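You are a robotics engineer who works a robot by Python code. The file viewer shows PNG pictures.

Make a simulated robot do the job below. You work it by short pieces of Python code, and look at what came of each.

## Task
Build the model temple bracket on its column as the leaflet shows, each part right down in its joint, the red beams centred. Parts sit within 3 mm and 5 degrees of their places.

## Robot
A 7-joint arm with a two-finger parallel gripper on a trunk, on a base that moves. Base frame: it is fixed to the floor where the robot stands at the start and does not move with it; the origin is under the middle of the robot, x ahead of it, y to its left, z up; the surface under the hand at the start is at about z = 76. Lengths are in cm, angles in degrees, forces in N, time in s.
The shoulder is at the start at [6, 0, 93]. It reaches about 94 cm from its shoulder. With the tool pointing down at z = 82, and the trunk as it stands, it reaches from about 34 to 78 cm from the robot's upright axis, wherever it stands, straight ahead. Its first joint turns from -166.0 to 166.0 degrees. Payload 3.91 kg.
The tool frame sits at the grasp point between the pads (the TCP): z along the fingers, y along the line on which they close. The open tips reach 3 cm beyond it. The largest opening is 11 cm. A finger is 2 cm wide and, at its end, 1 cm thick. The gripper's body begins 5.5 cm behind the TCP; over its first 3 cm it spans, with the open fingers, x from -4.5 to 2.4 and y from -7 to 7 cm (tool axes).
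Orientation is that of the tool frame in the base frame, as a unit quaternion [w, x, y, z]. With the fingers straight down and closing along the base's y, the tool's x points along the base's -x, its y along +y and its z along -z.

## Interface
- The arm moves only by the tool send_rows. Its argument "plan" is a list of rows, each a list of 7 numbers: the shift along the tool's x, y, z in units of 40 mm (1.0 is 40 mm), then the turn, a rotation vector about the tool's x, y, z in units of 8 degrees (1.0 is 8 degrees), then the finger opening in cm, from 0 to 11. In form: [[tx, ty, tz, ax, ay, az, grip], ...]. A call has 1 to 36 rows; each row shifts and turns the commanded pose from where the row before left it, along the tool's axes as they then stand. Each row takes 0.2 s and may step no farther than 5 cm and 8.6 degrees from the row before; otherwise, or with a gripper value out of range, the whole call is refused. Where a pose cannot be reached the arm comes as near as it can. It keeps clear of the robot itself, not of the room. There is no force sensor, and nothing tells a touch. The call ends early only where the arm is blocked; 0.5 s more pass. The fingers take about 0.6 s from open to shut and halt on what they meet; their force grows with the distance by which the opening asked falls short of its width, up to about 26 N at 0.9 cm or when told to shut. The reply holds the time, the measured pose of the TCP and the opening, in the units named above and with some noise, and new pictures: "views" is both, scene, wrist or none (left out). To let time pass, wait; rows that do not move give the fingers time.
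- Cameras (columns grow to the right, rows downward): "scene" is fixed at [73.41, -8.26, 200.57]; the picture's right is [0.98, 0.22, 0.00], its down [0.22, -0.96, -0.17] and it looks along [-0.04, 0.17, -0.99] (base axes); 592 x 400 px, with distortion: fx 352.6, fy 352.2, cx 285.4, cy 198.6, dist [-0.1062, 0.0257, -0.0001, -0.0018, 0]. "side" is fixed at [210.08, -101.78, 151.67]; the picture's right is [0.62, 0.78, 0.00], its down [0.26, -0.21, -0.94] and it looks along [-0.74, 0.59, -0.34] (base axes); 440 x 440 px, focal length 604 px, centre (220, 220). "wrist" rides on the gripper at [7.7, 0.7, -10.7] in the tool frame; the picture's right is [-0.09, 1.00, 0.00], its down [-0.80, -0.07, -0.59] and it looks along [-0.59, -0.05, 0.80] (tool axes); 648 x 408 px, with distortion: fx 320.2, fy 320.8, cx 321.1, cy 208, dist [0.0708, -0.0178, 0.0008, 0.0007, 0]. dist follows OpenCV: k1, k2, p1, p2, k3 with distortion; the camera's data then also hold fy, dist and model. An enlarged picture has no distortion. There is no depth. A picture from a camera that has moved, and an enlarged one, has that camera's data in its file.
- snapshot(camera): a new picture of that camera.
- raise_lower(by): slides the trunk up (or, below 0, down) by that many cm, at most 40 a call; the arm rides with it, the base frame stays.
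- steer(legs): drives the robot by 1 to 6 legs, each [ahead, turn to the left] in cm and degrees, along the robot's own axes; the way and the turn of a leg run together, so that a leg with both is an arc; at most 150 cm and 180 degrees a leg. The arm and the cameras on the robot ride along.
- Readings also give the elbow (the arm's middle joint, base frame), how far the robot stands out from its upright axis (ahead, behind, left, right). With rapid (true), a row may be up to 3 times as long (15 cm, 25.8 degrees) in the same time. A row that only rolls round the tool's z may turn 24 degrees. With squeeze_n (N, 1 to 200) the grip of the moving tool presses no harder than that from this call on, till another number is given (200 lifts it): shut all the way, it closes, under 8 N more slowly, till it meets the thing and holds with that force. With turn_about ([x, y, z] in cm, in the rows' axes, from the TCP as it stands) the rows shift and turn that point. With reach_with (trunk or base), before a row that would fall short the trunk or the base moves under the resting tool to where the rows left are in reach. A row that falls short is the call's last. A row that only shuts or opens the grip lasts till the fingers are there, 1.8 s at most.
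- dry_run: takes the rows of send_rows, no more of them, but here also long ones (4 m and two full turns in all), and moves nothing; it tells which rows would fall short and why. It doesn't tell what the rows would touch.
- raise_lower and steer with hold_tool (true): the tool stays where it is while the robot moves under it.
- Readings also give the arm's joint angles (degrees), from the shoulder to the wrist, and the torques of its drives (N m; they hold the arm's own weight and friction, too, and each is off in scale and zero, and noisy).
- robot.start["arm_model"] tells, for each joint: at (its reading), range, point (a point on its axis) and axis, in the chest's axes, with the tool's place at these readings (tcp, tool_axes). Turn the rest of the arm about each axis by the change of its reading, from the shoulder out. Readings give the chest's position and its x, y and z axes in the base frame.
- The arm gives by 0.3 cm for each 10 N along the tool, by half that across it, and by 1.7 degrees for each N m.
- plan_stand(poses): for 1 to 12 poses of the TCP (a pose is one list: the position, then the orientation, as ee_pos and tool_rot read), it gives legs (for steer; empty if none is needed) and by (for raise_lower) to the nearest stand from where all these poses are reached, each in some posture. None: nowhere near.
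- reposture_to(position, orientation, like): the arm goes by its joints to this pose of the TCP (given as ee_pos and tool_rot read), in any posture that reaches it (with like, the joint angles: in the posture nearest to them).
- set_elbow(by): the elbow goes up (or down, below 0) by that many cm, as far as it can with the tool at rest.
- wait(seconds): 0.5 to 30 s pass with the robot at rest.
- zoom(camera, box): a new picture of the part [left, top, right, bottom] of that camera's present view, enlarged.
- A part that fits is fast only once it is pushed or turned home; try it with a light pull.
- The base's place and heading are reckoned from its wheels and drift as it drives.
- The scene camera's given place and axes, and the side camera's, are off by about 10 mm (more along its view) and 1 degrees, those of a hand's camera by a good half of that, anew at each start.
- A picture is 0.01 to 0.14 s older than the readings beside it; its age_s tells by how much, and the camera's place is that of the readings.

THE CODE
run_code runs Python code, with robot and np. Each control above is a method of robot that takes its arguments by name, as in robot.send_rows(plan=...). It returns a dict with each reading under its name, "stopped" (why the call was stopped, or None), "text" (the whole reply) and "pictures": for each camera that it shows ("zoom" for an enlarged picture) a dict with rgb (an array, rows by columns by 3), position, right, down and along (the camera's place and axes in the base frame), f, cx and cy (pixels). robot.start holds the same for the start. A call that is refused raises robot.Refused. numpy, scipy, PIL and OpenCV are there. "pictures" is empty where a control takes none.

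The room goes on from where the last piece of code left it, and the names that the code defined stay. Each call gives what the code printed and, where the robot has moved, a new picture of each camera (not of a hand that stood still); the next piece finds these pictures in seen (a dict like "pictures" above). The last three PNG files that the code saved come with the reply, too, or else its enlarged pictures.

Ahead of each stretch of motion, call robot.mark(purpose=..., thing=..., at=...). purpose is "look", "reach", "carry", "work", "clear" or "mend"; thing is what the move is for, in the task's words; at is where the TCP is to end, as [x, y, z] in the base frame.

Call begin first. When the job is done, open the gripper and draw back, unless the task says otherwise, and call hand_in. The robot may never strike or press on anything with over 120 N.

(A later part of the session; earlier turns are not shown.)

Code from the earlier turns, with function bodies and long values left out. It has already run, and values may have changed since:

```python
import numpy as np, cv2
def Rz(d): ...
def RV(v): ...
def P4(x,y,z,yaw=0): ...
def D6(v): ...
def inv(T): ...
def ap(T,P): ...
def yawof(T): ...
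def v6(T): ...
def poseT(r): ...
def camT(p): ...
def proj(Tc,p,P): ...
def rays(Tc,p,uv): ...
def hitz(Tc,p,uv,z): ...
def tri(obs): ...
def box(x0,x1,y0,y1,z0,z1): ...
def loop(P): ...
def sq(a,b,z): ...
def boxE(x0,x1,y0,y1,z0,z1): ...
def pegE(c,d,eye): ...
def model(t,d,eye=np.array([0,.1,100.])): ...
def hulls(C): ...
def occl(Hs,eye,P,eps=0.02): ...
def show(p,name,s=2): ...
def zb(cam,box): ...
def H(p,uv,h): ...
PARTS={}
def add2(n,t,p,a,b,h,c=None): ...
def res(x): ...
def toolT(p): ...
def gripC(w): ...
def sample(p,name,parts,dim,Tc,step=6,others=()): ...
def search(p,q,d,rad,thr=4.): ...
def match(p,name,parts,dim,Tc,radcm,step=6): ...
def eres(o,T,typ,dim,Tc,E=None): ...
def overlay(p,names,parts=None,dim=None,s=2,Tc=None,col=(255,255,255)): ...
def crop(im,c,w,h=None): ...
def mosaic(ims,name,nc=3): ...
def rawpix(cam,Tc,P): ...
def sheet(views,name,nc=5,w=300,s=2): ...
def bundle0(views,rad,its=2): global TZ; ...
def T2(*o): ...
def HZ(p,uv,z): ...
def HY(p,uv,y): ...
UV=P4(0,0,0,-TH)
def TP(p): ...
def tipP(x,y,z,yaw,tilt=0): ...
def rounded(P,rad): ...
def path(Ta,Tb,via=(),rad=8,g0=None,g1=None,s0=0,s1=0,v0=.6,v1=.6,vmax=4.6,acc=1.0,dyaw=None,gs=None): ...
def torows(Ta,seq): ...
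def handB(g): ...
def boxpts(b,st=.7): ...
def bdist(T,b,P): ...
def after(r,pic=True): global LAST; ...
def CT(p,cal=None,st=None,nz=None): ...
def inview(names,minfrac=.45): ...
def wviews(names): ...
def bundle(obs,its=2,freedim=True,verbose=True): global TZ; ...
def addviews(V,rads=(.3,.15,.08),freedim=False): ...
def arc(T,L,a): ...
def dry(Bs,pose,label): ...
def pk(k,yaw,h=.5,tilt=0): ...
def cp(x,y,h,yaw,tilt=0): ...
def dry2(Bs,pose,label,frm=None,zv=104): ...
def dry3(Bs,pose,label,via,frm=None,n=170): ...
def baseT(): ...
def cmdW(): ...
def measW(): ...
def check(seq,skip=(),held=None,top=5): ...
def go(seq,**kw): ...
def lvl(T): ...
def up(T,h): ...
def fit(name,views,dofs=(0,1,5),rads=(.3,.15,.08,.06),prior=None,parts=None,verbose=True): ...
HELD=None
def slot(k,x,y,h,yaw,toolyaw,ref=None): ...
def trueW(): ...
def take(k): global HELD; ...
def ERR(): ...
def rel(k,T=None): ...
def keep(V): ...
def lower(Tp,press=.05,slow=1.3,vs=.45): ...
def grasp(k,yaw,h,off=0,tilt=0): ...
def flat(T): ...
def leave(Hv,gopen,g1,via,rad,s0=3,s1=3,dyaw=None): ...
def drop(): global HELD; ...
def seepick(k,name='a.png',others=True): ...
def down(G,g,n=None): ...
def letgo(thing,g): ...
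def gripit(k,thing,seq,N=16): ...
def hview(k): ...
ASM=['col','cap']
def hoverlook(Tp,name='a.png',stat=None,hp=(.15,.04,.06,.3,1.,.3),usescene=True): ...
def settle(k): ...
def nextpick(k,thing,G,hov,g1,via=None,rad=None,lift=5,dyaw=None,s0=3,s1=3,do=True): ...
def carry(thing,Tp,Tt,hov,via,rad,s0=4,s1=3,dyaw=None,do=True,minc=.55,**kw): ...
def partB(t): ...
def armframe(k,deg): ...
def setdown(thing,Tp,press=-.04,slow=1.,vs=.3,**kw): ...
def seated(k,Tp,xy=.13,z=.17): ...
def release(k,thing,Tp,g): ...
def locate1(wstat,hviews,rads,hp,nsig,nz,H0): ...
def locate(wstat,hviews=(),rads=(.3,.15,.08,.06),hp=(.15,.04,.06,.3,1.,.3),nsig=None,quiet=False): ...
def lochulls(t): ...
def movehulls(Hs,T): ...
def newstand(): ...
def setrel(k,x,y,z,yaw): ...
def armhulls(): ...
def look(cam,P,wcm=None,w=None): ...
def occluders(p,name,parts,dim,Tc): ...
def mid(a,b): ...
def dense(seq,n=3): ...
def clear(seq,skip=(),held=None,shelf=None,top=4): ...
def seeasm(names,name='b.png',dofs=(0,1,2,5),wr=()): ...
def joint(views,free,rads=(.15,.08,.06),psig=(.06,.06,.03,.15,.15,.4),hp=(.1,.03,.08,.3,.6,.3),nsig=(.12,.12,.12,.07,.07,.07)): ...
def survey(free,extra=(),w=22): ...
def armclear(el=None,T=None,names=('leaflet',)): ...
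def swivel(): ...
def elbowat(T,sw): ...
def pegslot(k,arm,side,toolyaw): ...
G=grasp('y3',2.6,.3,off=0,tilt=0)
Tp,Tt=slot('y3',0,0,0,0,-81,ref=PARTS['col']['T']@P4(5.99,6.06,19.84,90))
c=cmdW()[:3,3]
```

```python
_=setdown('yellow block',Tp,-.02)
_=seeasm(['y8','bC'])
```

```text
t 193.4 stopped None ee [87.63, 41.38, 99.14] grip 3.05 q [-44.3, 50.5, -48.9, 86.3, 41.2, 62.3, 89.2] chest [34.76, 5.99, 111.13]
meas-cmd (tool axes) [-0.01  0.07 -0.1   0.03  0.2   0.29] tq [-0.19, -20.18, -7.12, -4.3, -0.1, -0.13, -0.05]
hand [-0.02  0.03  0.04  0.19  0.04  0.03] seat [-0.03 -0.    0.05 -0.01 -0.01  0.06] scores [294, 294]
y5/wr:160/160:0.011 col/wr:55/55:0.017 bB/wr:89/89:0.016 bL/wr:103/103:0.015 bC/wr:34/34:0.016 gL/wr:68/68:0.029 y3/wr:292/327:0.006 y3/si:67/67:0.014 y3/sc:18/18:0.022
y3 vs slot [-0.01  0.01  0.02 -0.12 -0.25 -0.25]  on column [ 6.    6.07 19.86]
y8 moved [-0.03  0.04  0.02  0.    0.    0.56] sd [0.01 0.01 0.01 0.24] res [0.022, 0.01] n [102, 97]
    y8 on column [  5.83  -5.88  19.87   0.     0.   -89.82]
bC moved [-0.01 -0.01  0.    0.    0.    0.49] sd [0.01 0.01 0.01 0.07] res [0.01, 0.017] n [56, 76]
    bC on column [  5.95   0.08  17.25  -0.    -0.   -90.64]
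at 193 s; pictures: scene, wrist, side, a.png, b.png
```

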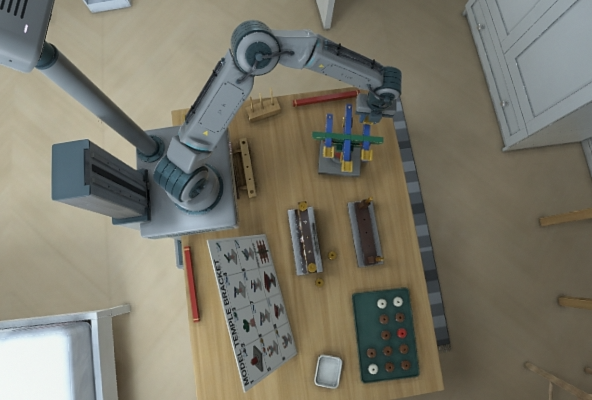

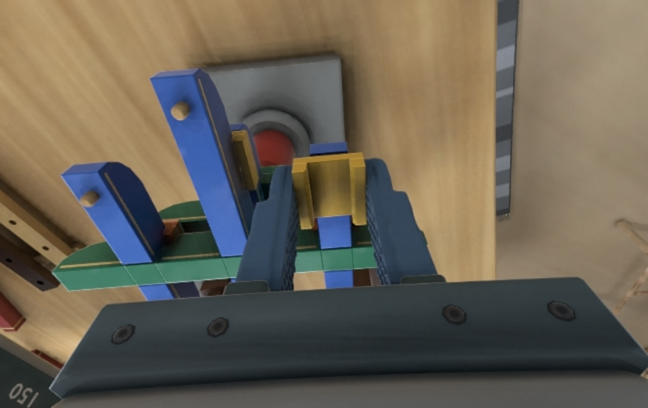

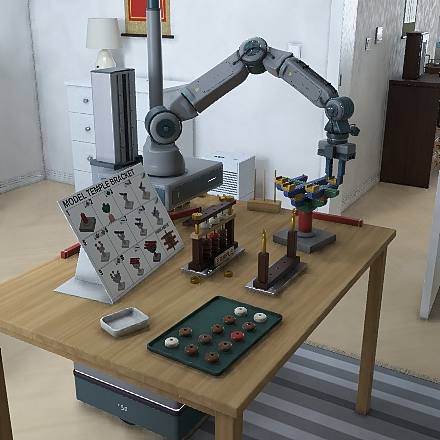

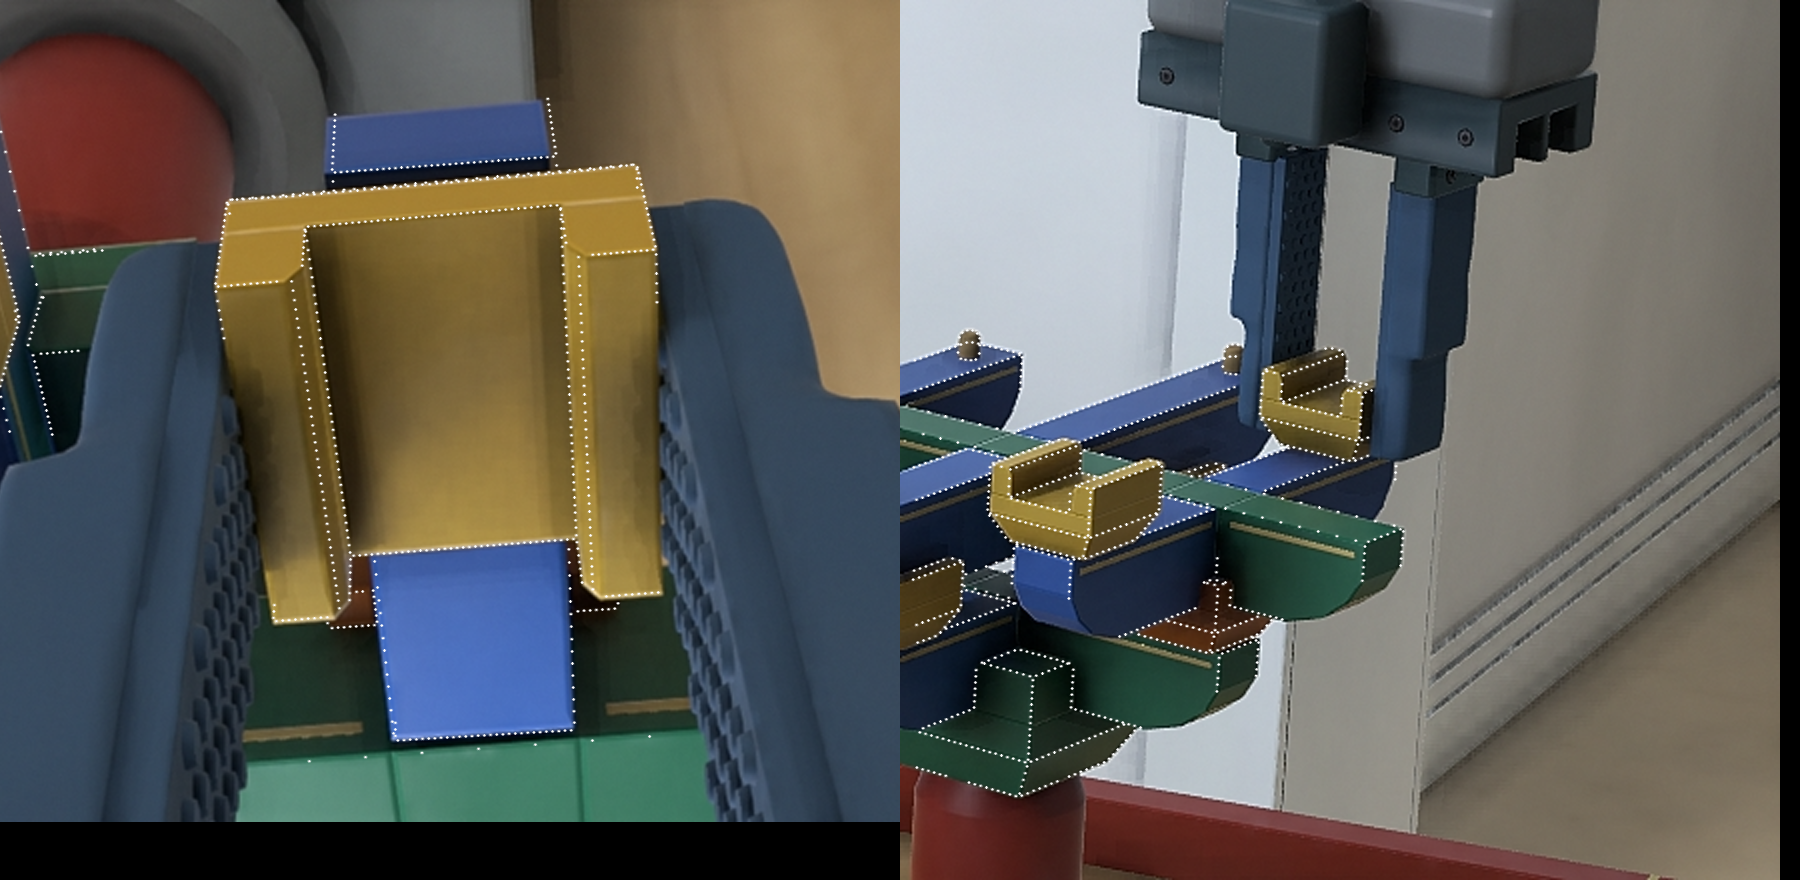

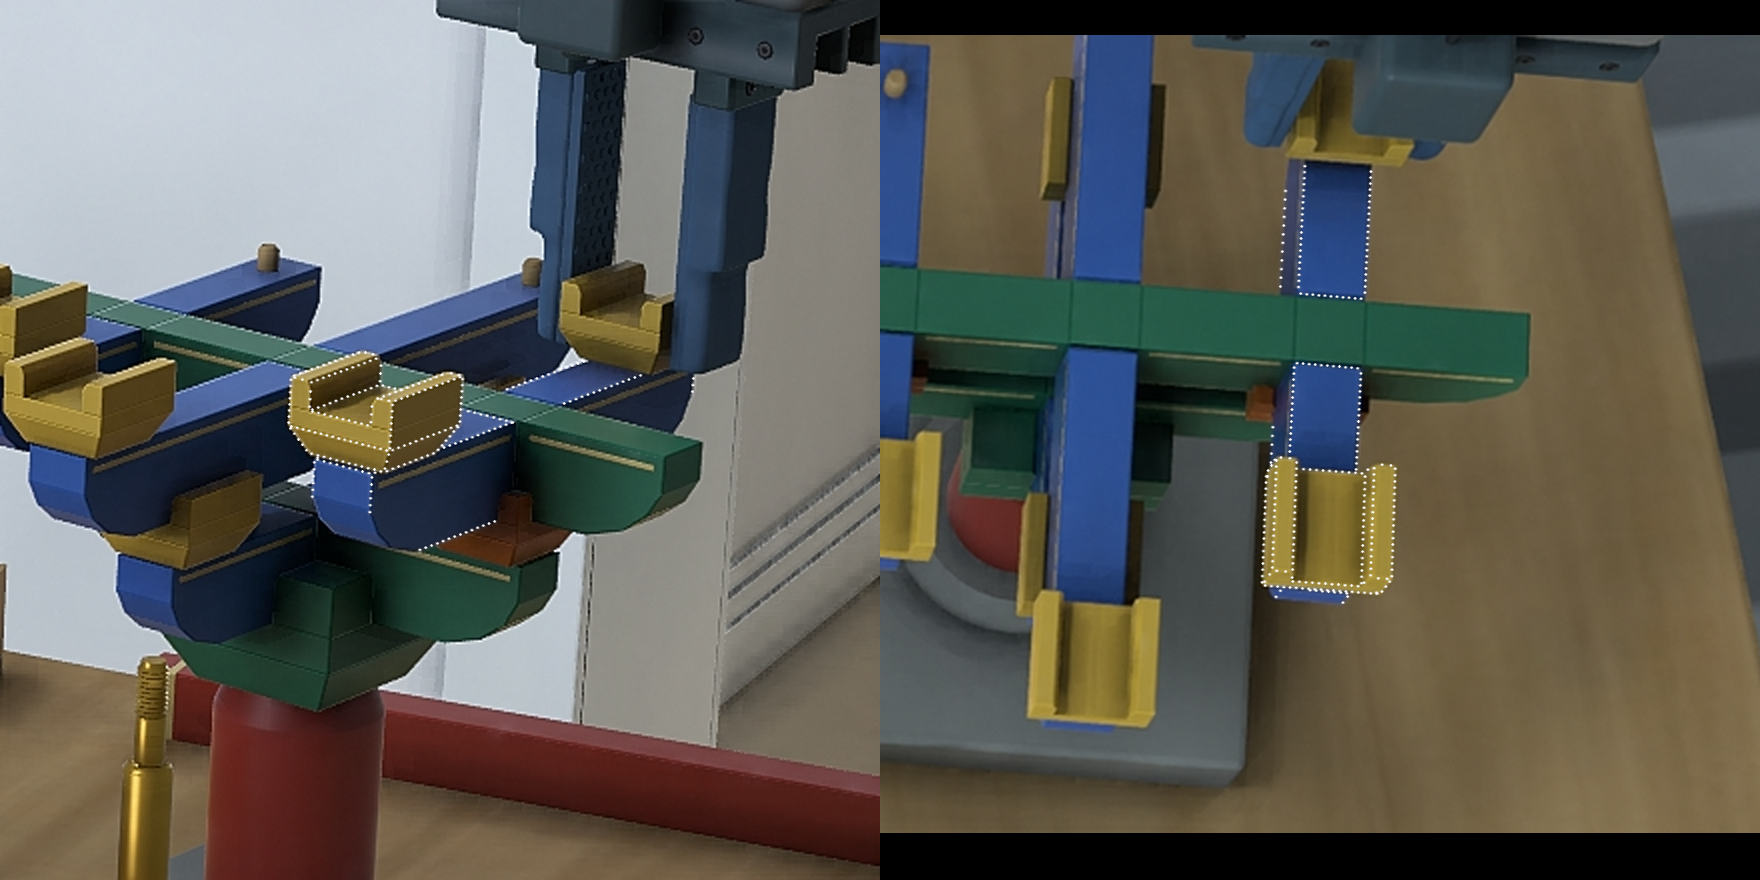

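```python
_=release('y3','yellow block',Tp,4.4)
print(ASM, HELD is None, type(UV), np.shape(UV))
def Wuv(u,v,z):
    a=np.radians(21.1); return np.array([u*np.cos(a)-v*np.sin(a),u*np.sin(a)+v*np.cos(a),z])
def toUV(p):
    a=np.radians(21.1); return np.array([p[0]*np.cos(a)+p[1]*np.sin(a),-p[0]*np.sin(a)+p[1]*np.cos(a),p[2]])
for k in ('y1','y2','r1','r2','r3','col'): print(k,np.round(toUV(PARTS[k]['T'][:3,3]),1))
print(swivel())
c=cmdW()[:3,3]
G=grasp('y2',-21.7,.3,off=0,tilt=0)
pw=nextpick('y2','yellow block',G,3.4,4.6,via=[c+[0,0,6],Wuv(66,27,102),Wuv(44.8,26.5,96)],rad=[(3.5,7),(12,10),(10,8)],do=False)
```

```text
t 193.9 stopped None ee [87.62, 41.4, 99.11] grip 4.47 q [-44.3, 50.5, -48.9, 86.3, 41.2, 62.3, 89.2] chest [34.76, 5.99, 111.13]
meas-cmd (tool axes) [ 0.01  0.07 -0.08  0.04  0.19  0.29] tq [-0.31, -20.69, -7.39, -4.96, -0.12, -0.06, -0.01]
['col', 'cap', 'bA', 'gS', 'o1', 'o2', 'y5', 'y6', 'bL', 'bB', 'bC', 'gL', 'y8', 'y7', 'y4', 'y3'] True <class 'numpy.ndarray'> (4, 4)
y1 [35.6 25.3 75.9]
y2 [44.8 25.5 75.9]
r1 [40.7 -2.6 75.9]
r2 [88.5 25.9 75.9]
r3 [ 31.7 -35.7  75.9]
col [89.6  2.8 75.9]
35.58858732458697
end clearance [('y1', (4.2, 0.0)), ('shelf', (4.7, 0.0)), ('rodblock', (9.1, 0.0))]
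rows 18 clear [('y2', (1.8, 17.0)), ('y3', (3.4, 0.0)), ('bC', (4.7, 0.0)), ('bL', (4.7, 2.0)), ('shelf', (4.7, 17.0))]
every row is in reach
at 194 s; pictures: scene, wrist, side
```

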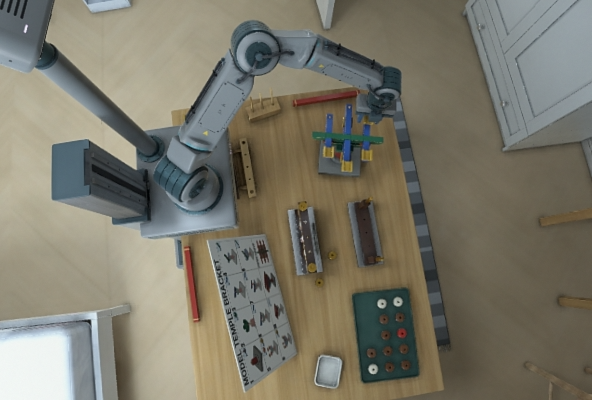

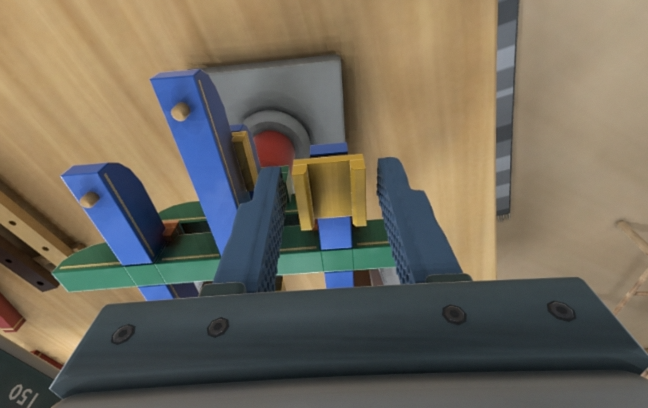

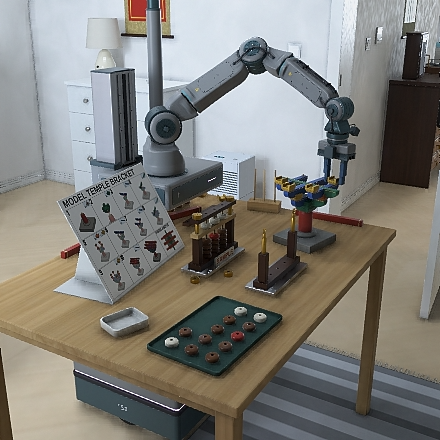

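```python
pw=nextpick('y2','yellow block',G,3.4,4.6,via=[c+[0,0,6],Wuv(66,27,102),Wuv(44.8,26.5,96)],rad=[(3.5,7),(12,10),(10,8)],do=True)
_=seeasm(['y3','y4','y7','y8','bL','bB','bC'])
print(swivel())
```

```text
end clearance [('y1', (4.2, 0.0)), ('shelf', (4.7, 0.0)), ('rodblock', (9.1, 0.0))]
rows 18 clear [('y2', (1.8, 17.0)), ('y3', (3.4, 0.0)), ('bC', (4.7, 0.0)), ('bL', (4.7, 2.0)), ('shelf', (4.7, 17.0))]
every row is in reach
t 198.3 stopped None ee [32.53, 39.96, 82.74] grip 4.57 q [-87.5, 39.6, -5.1, 137.6, 51.9, 4.1, 74.8] chest [34.75, 6.01, 111.1]
meas-cmd (tool axes) [-0.03  0.27 -0.06 -0.43  0.31  0.36] tq [0.25, -16.52, -1.25, -0.46, -0.14, -0.08, -0.02]
hand [-0.05 -0.14 -0.07  0.03  0.01 -0.14] seat [0. 0. 0. 0. 0. 0.] scores [80, 80]
y1/wr:281/292:0.015 y2/wr:388/403:0.004
y2 moved [-0. -0.  0.  0.  0. -0.] sd [0.01 0.   0.17] res [0.004] n [388]
y3 moved [ 0.02 -0.03  0.02  0.    0.    0.13] sd [0.01 0.01 0.01 0.28] res [0.018, 0.016] n [92, 74]
    y3 on column [  5.98   6.04  19.86  -0.    -0.   -90.12]
y4 moved [-0.01  0.    0.    0.    0.    0.05] sd [0.01 0.01 0.01 0.28] res [0.022, 0.016] n [88, 75]
    y4 on column [ -6.01  -5.91  19.84   0.     0.   -89.85]
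y7 moved [-0.   -0.    0.01  0.    0.    0.05] sd [0.01 0.01 0.01 0.28] res [0.022, 0.013] n [100, 66]
    y7 on column [-0.12 -9.99 19.87  0.    0.   89.87]
y8 moved [ 0.03  0.01 -0.    0.    0.   -0.04] sd [0.01 0.01 0.01 0.28] res [0.021, 0.008] n [101, 71]
    y8 on column [  5.84  -5.9   19.87   0.     0.   -89.86]
bL moved [ 0.01  0.01  0.    0.    0.   -0.01] sd [0.01 0.01 0.01 0.05] res [0.012, 0.01] n [100, 133]
    bL on column [ -0.04   0.04  17.25  -0.    -0.   -90.22]
bB moved [-0.    0.01  0.    0.    0.   -0.02] sd [0.01 0.01 0.01 0.07] res [0.012, 0.013] n [66, 85]
    bB on column [ -6.02   0.08  17.26   0.     0.   -89.82]
bC moved [0.02 0.   0.   0.   0.   0.05] sd [0.01 0.01 0.01 0.08] res [0.013, 0.022] n [50, 56]
    bC on column [  5.95   0.06  17.25  -0.    -0.   -90.59]
3.911548970715864
at 198 s; pictures: scene, wrist, side, a.png, b.png
```

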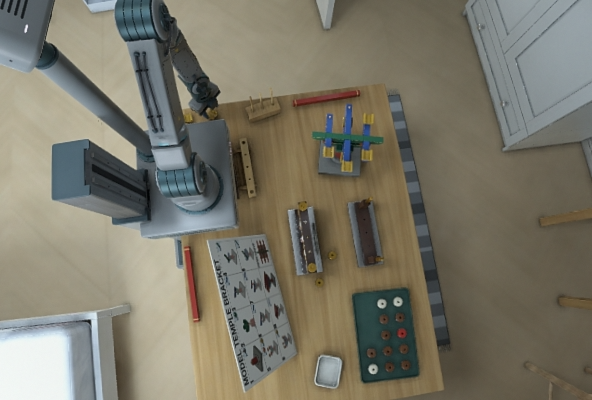

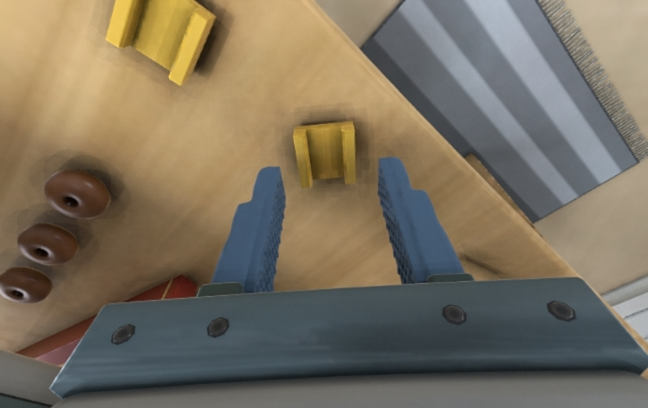

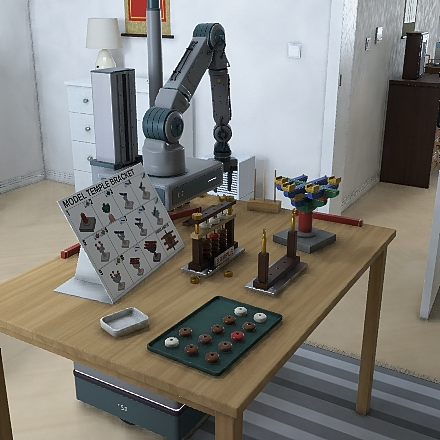

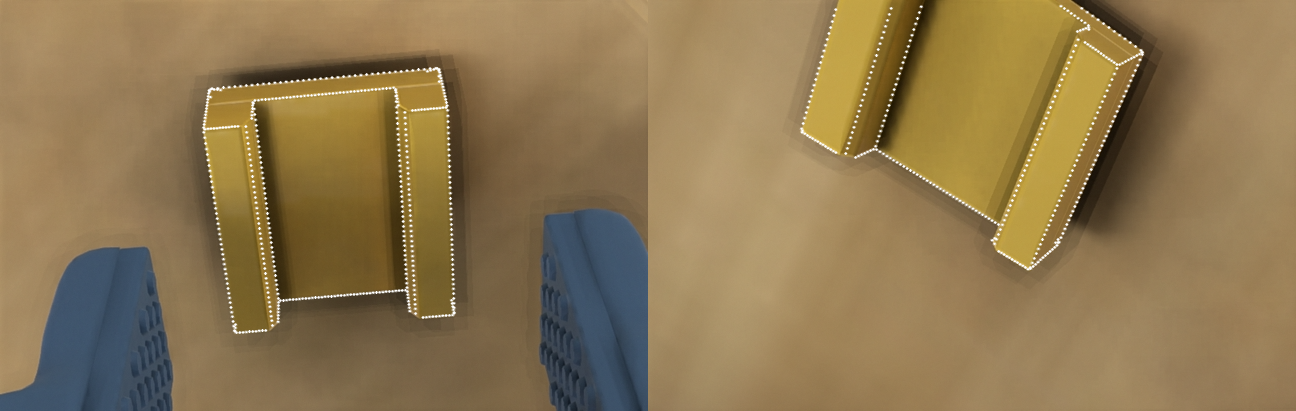

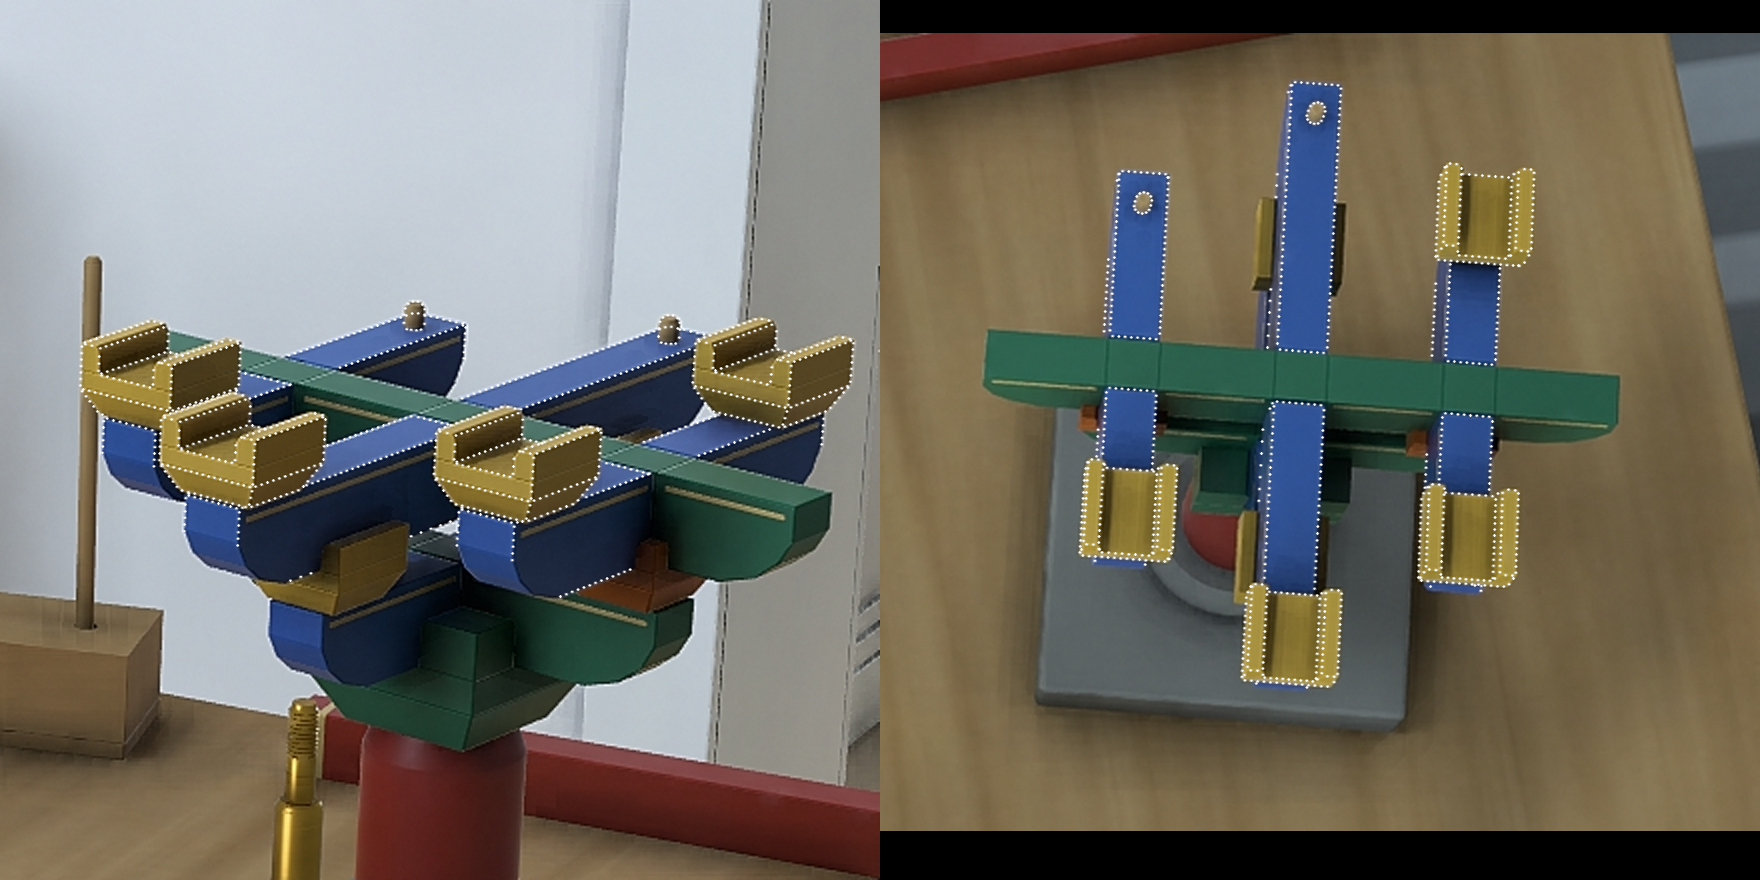

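```python
G=grasp('y2',-21.7,.3,off=0,tilt=0)
_=gripit('y2','yellow block',down(G,4.4),N=14)
Tp,Tt=pegslot('y2','bL',+1,-81)
print('peg slot in column frame',v6(inv(PARTS['col']['T'])@Tp))
c=cmdW()[:3,3]
via=[Wuv(44.8,26.5,97),Wuv(66,27,103),np.r_[Tt[:2,3],104.5]]; rad=[(8,10),(10,10),(9,3.5)]
_=carry('yellow block',Tp,Tt,1.5,via,rad,do=False)
```

```text
t 201.0 stopped None ee [32.38, 39.92, 79.3] grip 3.07 q [-81.5, 45.8, 1.6, 135.5, 51.9, -1.4, 73.5] chest [34.75, 6.0, 111.1]
meas-cmd (tool axes) [ 0.12  0.38 -0.18 -0.23  0.34  0.33] tq [0.36, -16.66, -0.85, -0.14, -0.21, -0.04, -0.05]
hand [-0.13 -0.2  -0.04  0.02  0.   -0.12] seat [0. 0. 0. 0. 0. 0.] scores [39, 39]
y1/wr:328/334:0.014
y2 moved [0.06 0.03 0.   0.   0.   0.16] sd [0.   0.   0.18] res [0.005] n [345]
in hand [ 0.13 -0.   -3.39  0.18 -0.02  0.15]
peg slot in column frame [ -0.    10.02  19.84  -0.    -0.   -90.22]
rows 19 clear [('bL/held', (0.8, 18.0)), ('bL', (1.1, 18.0)), ('y3/held', (3.0, 18.0)), ('y5/held', (3.5, 18.0)), ('y3', (3.8, 18.0))]
every row is in reach
not moved
at 201 s; pictures: scene, wrist, side, 870_zoom.png, 871_zoom.png
```

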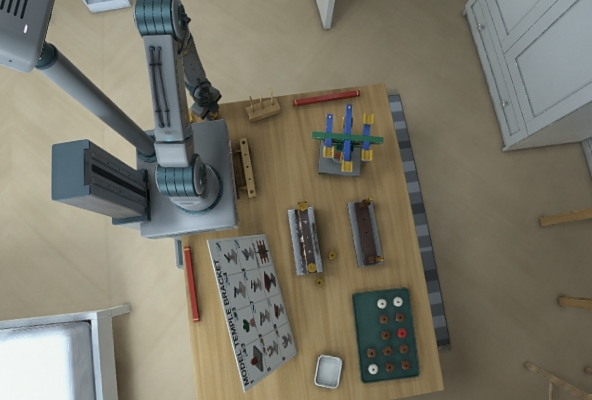

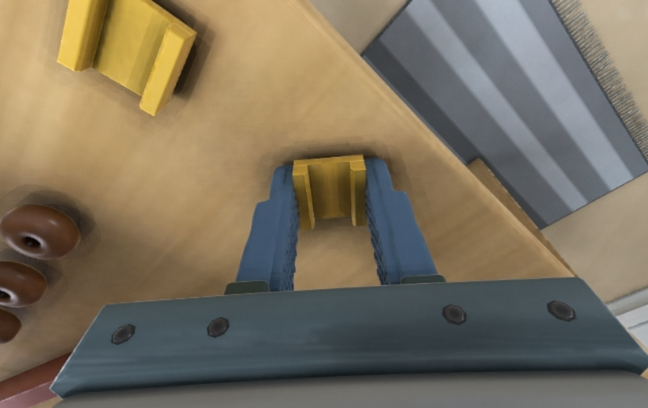

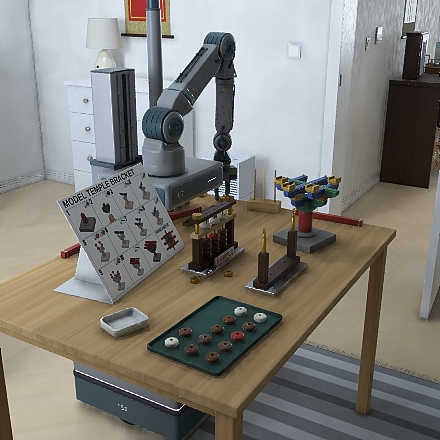

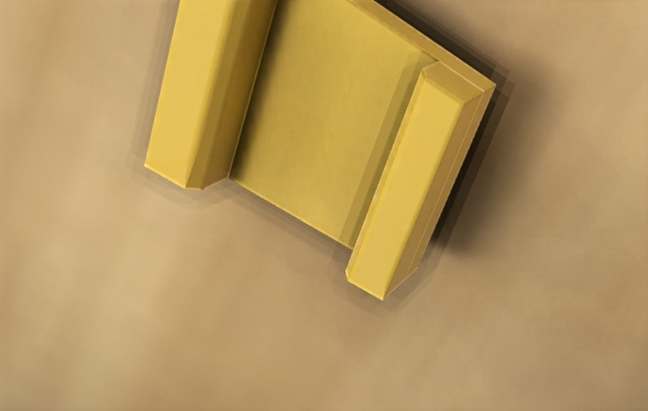

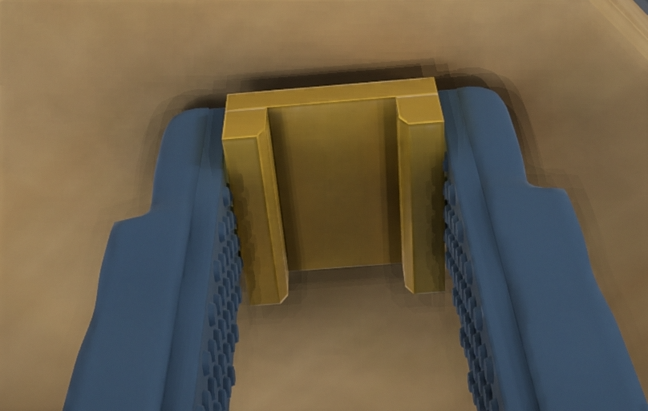

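```python
_=carry('yellow block',Tp,Tt,1.5,via,rad,hp=(.2,.04,.15,.3,1.5,.3))
```

```text
rows 19 clear [('bL/held', (0.8, 18.0)), ('bL', (1.1, 18.0)), ('y3/held', (3.0, 18.0)), ('y5/held', (3.5, 18.0)), ('y3', (3.8, 18.0))]
every row is in reach
t 205.2 stopped None ee [81.22, 44.59, 100.61] grip 3.07 q [-52.1, 44.5, -47.4, 93.1, 37.5, 59.4, 95.8] chest [34.77, 6.0, 111.16]
meas-cmd (tool axes) [ 0.06  0.27  0.03 -0.04  0.58 -0.02] tq [-0.07, -18.93, -6.3, -4.71, -0.07, -0.07, -0.07]
hand [-0.07 -0.13  0.04  0.05 -0.07 -0.03] seat [ 0.02 -0.   -0.03  0.08  0.1   0.09] scores [291, 291]
y3/wr:222/258:0.011 r1/wr:62/62:0.010 col/wr:110/111:0.019 bB/wr:35/35:0.017 bL/wr:46/46:0.020 gL/wr:37/37:0.015 y2/wr:303/334:0.004 y2/si:64/65:0.022 y2/sc:31/31:0.009
y2 vs slot [-0.04  0.13  1.45 -0.09  0.61 -0.04]  on column [ 0.13 10.06 21.29]
at 205 s; pictures: scene, wrist, side, a.png
```

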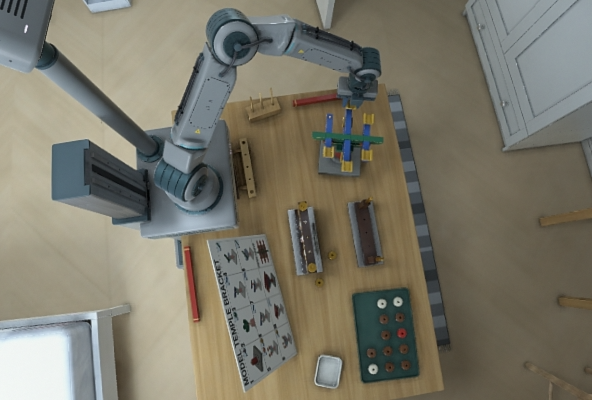

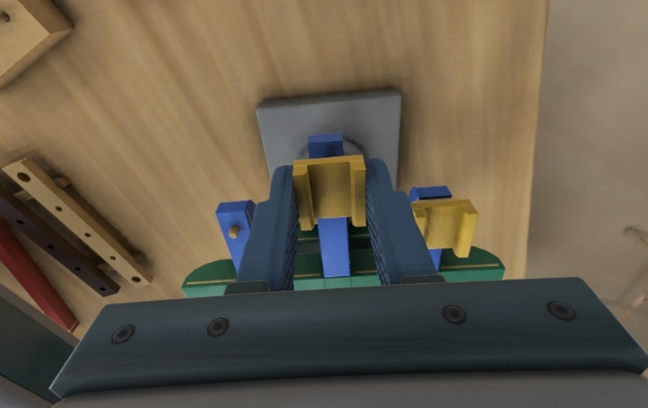

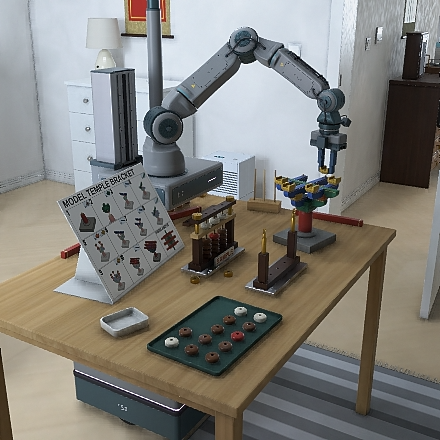

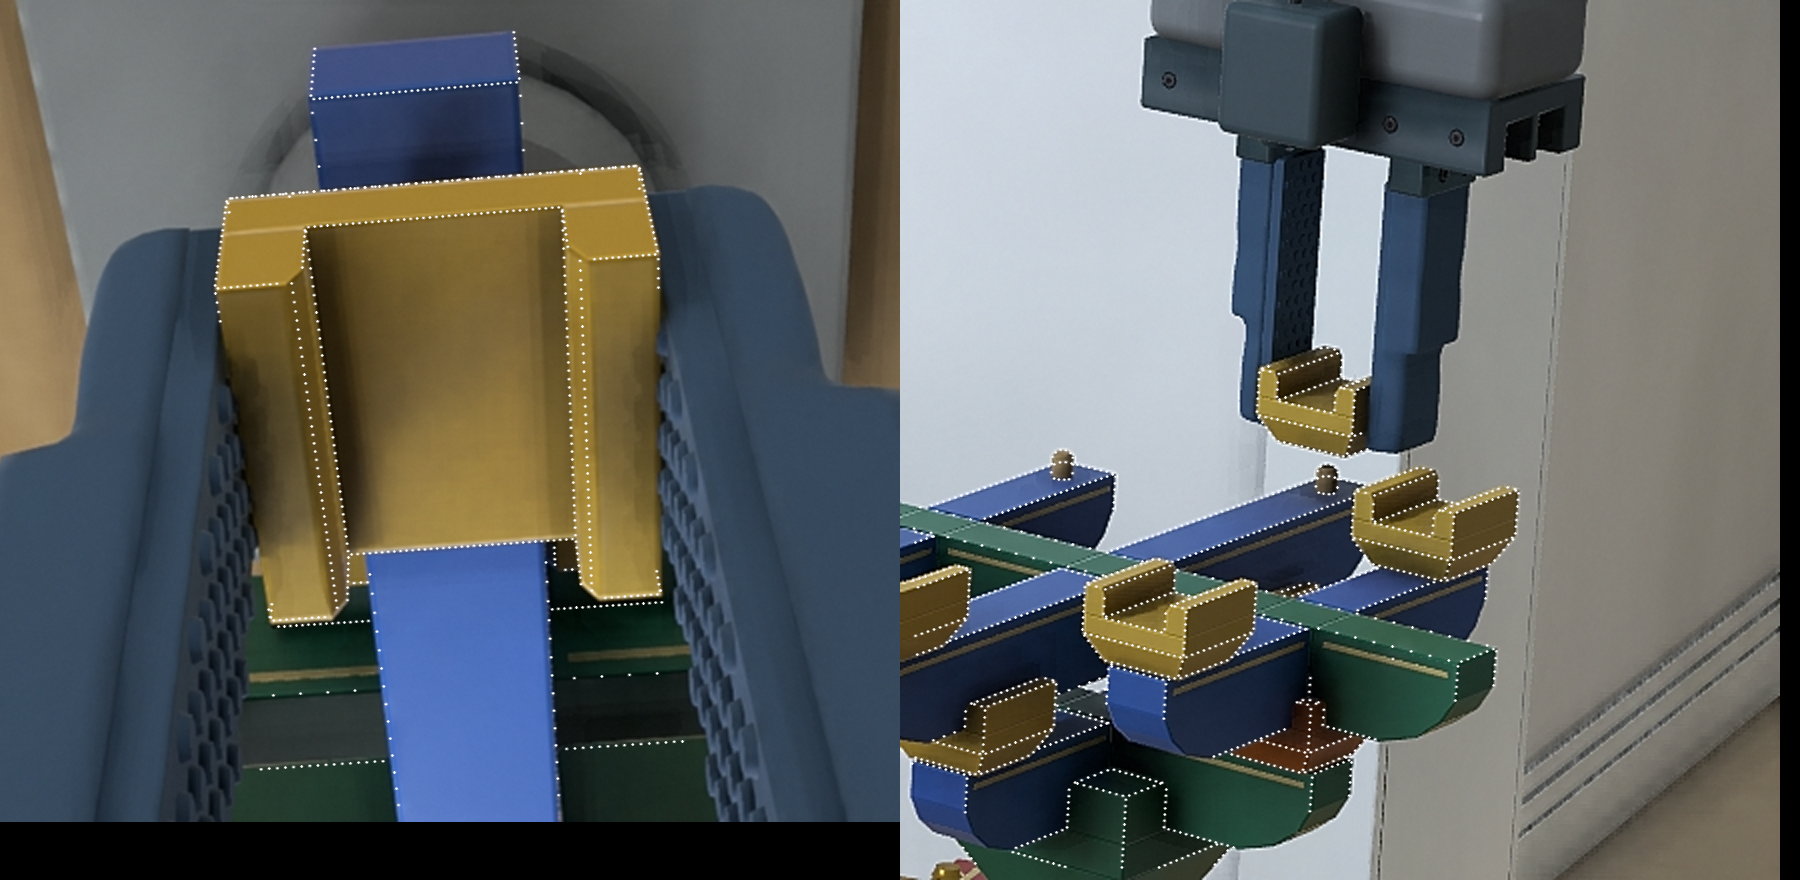

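```python
_=setdown('yellow block',Tp,-.02)
_=release('y2','yellow block',Tp,4.4)
print(ASM, HELD is None)
c=cmdW()[:3,3]
for yw in (-62.1,27.9):
    print('yaw',yw)
    G=grasp('y1',yw,.3,off=0,tilt=0)
    pw=nextpick('y1','yellow block',G,3.4,4.6,via=[c+[0,0,6],Wuv(64,29,102),Wuv(35.6,27,96)],rad=[(3.5,7),(12,12),(12,8)],do=False)
print([ (j['range']) for j in robot.start['arm_model']['joints']] if isinstance(robot.start['arm_model'],dict) and 'joints' in robot.start['arm_model'] else str(robot.start['arm_model'])[:1500])
```

```text
t 206.4 stopped None ee [81.02, 44.38, 99.28] grip 3.07 q [-52.3, 45.4, -46.9, 94.0, 37.7, 57.9, 95.7] chest [34.54, 5.94, 111.13]
meas-cmd (tool axes) [ 0.08  0.15 -0.02 -0.    0.53  0.05] tq [0.49, -18.67, -6.72, -4.29, -0.21, -0.03, -0.03]
hand [-0.14 -0.11 -0.    0.1  -0.04 -0.04] seat [ 0.01 -0.01 -0.01  0.03 -0.03  0.18] scores [219, 219]
y3/wr:243/275:0.013 r1/wr:49/50:0.010 col/wr:103/104:0.017 bL/wr:39/39:0.030 y2/wr:303/334:0.009 y2/si:65/65:0.029 y2/sc:31/31:0.008
y2 vs slot [ 0.05 -0.11  0.13 -0.12 -0.05 -0.24]  on column [-0.11  9.97 19.97]
t 207.4 stopped None ee [80.98, 44.38, 99.23] grip 4.38 q [-52.3, 45.4, -46.9, 94.1, 37.7, 57.9, 95.7] chest [34.55, 5.93, 111.13]
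meas-cmd (tool axes) [0.08 0.1  0.03 0.03 0.49 0.07] tq [-0.17, -19.43, -6.71, -4.56, -0.15, -0.04, 0.01]
['col', 'cap', 'bA', 'gS', 'o1', 'o2', 'y5', 'y6', 'bL', 'bB', 'bC', 'gL', 'y8', 'y7', 'y4', 'y3', 'y2'] True
yaw -62.1
end clearance [('shelf', (5.5, 0.0)), ('planks', (12.8, 0.0)), ('r1', (13.9, 0.0))]
rows 18 clear [('y1', (1.8, 17.0)), ('y2', (3.6, 0.0)), ('bL', (4.9, 0.0)), ('shelf', (5.5, 17.0)), ('y3', (5.7, 0.0))]
every row is in reach
yaw 27.9
end clearance [('shelf', (4.7, 0.0)), ('planks', (12.0, 0.0)), ('r1', (12.7, 0.0))]
rows 19 clear [('y1', (1.8, 18.0)), ('y2', (3.5, 0.0)), ('shelf', (4.7, 18.0)), ('bL', (4.8, 0.0)), ('y3', (5.4, 0.0))]
every row is in reach
{'at': [-4.63, -3.31, 7.97, 114.64, 0.5, 68.64, 12.4], 'range': [[-164.0, 164.0], [-84.0, 118.0], [-147.0, 147.0], [2.0, 147.0], [-164.0, 164.0], [-115.0, 115.0], [-172.0, 172.0]], 'point': [[6.0, -0.01, -15.99], [6.0, -0.01, 0.01], [5.34, -0.06, 11.39], [7.5, 0.63, 38.16], [19.02, 3.2, 37.6], [40.67, 7.96, 28.93], [40.67, 7.96, 21.93]], 'axis': [[0.0, 0.0001, -1.0], [-0.0806, 0.9967, 0.0001], [-0.0575, -0.0047, 0.9983], [-0.2178, 0.976, -0.0079], [0.9096, 0.2001, -0.3642], [-0.2148, 0.9767, 0.0002], [-0.0001, 0.0001, -1.0]], 'slides': [False, False, False, False, False, False, False], 'tcp': [40.67, 7.97, 8.43], 'tool_axes': [[-1.0, 0.0, 0.0001], [0.0, 1.0, 0.0001], [-0.0001, 0.0001, -1.0]]}
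at 207 s; pictures: scene, wrist, side, a.png
```

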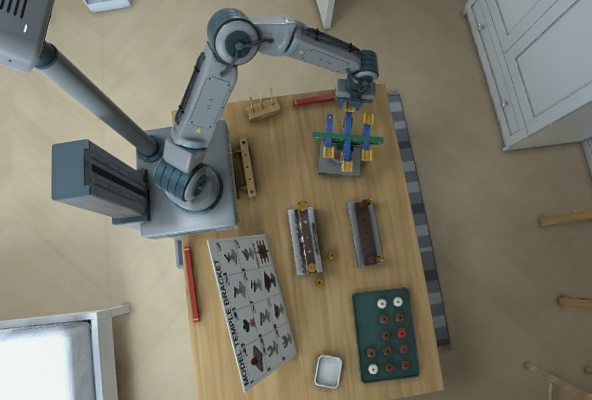

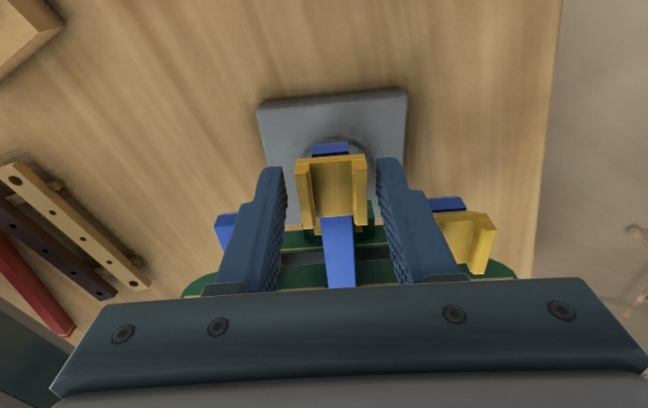

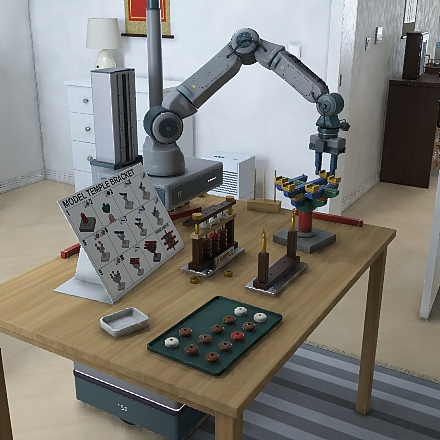

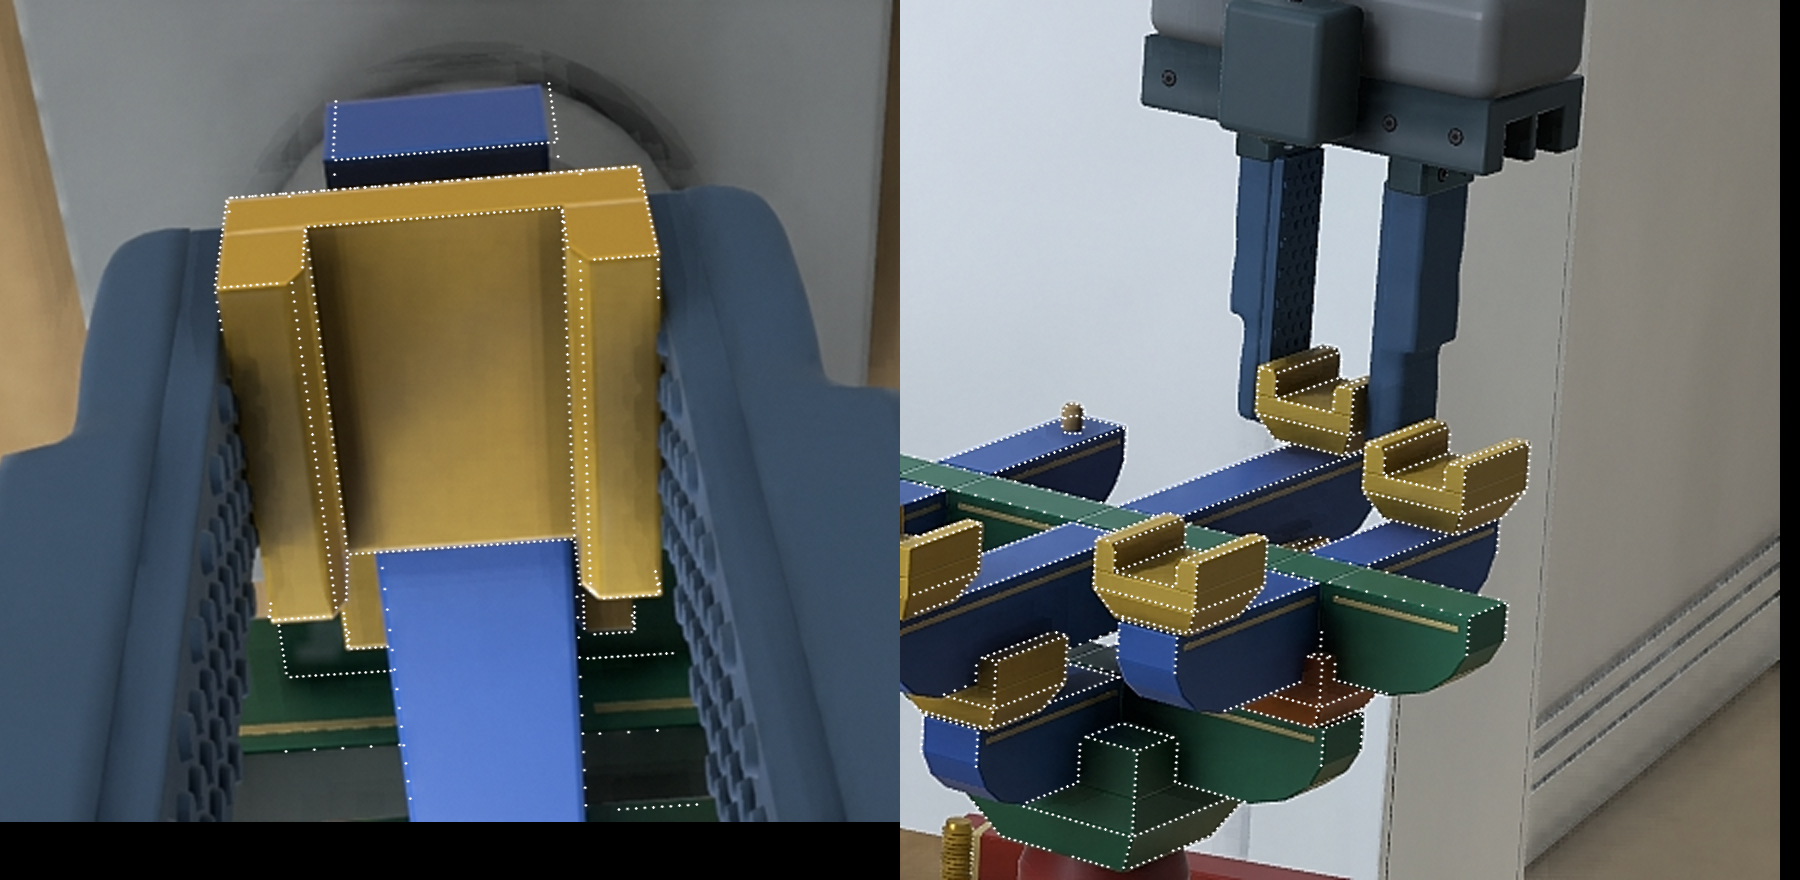

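```python
_=seeasm(['col','y2','y3','y4','y7','y8','bL','bB','bC','gL'])
print(np.round(v6(baseT()),2), v6(cmdW()), v6(measW()))
G=grasp('y1',-62.1,.3,off=0,tilt=0)
seq=path(cmdW(),up(G,3.4),via=[c+[0,0,6],Wuv(64,29,102),Wuv(35.6,27,96)],rad=[(3.5,7),(12,12),(12,8)],g0=4.4,g1=4.6)
print(type(seq),len(seq),type(seq[0]))
_=check(seq+[(up(G,1.5),4.4),(G,4.4)],skip=('y1',))
```

```text
col moved [ 0.01 -0.02  0.03  0.    0.   -0.08] sd [0.01 0.01 0.02 0.12] res [0.03, 0.027] n [25, 160]
    col on column [0. 0. 0. 0. 0. 0.]
y2 moved [0.03 0.01 0.03 0.   0.   0.2 ] sd [0.01 0.01 0.01 0.29] res [0.021, 0.019] n [76, 40]
    y2 on column [ -0.12   9.97  19.84  -0.    -0.   -90.18]
y3 moved [ 0.04 -0.    0.04  0.    0.    0.03] sd [0.01 0.01 0.01 0.29] res [0.018, 0.021] n [94, 75]
    y3 on column [  5.95   6.03  19.87  -0.    -0.   -90.02]
y4 moved [ 0.06  0.   -0.03  0.    0.    0.12] sd [0.01 0.01 0.01 0.28] res [0.023, 0.017] n [78, 76]
    y4 on column [ -6.01  -5.96  19.79   0.     0.   -89.66]
y7 moved [-0.03 -0.06  0.    0.    0.    0.2 ] sd [0.01 0.01 0.01 0.28] res [0.022, 0.013] n [100, 67]
    y7 on column [ -0.06 -10.    19.85   0.     0.    90.15]
y8 moved [ 0.04  0.   -0.03  0.    0.    0.18] sd [0.01 0.01 0.01 0.27] res [0.019, 0.011] n [97, 75]
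    y8 on column [  5.83  -5.91  19.81   0.     0.   -89.59]
bL moved [ 0.05 -0.01 -0.    0.    0.    0.36] sd [0.02 0.01 0.01 0.06] res [0.013, 0.012] n [78, 100]
    bL on column [ -0.06   0.01  17.22   0.     0.   -89.78]
bB moved [ 0.03 -0.01  0.02  0.    0.    0.06] sd [0.01 0.01 0.01 0.07] res [0.016, 0.015] n [66, 90]
    bB on column [ -6.05   0.07  17.25   0.     0.   -89.69]
bC moved [-0.01 -0.01  0.01  0.    0.    0.03] sd [0.01 0.01 0.01 0.08] res [0.021, 0.016] n [52, 57]
    bC on column [  5.93   0.1   17.24  -0.    -0.   -90.49]
gL moved [-0.   -0.06  0.01  0.    0.   -0.01] sd [0.01 0.01 0.01 0.06] res [0.013, 0.016] n [76, 116]
    gL on column [-0.03  0.02 17.24  0.    0.    0.09]
[ 34.79   6.16 111.13   0.     0.    20.85] [ 80.99  44.87  99.21 117.5  135.84  -0.72] [  81.08   44.97   99.18 -117.84 -136.06    0.25]
<class 'list'> 20 <class 'tuple'>
rows 22 clear [('y2', (0.6, 0.0)), ('bL', (2.0, 0.0)), ('y3', (2.1, 0.0)), ('bB', (3.0, 0.0)), ('bC', (3.1, 0.0))]
every row is in reach
at 207 s; pictures: scene, wrist, side, b.png
```

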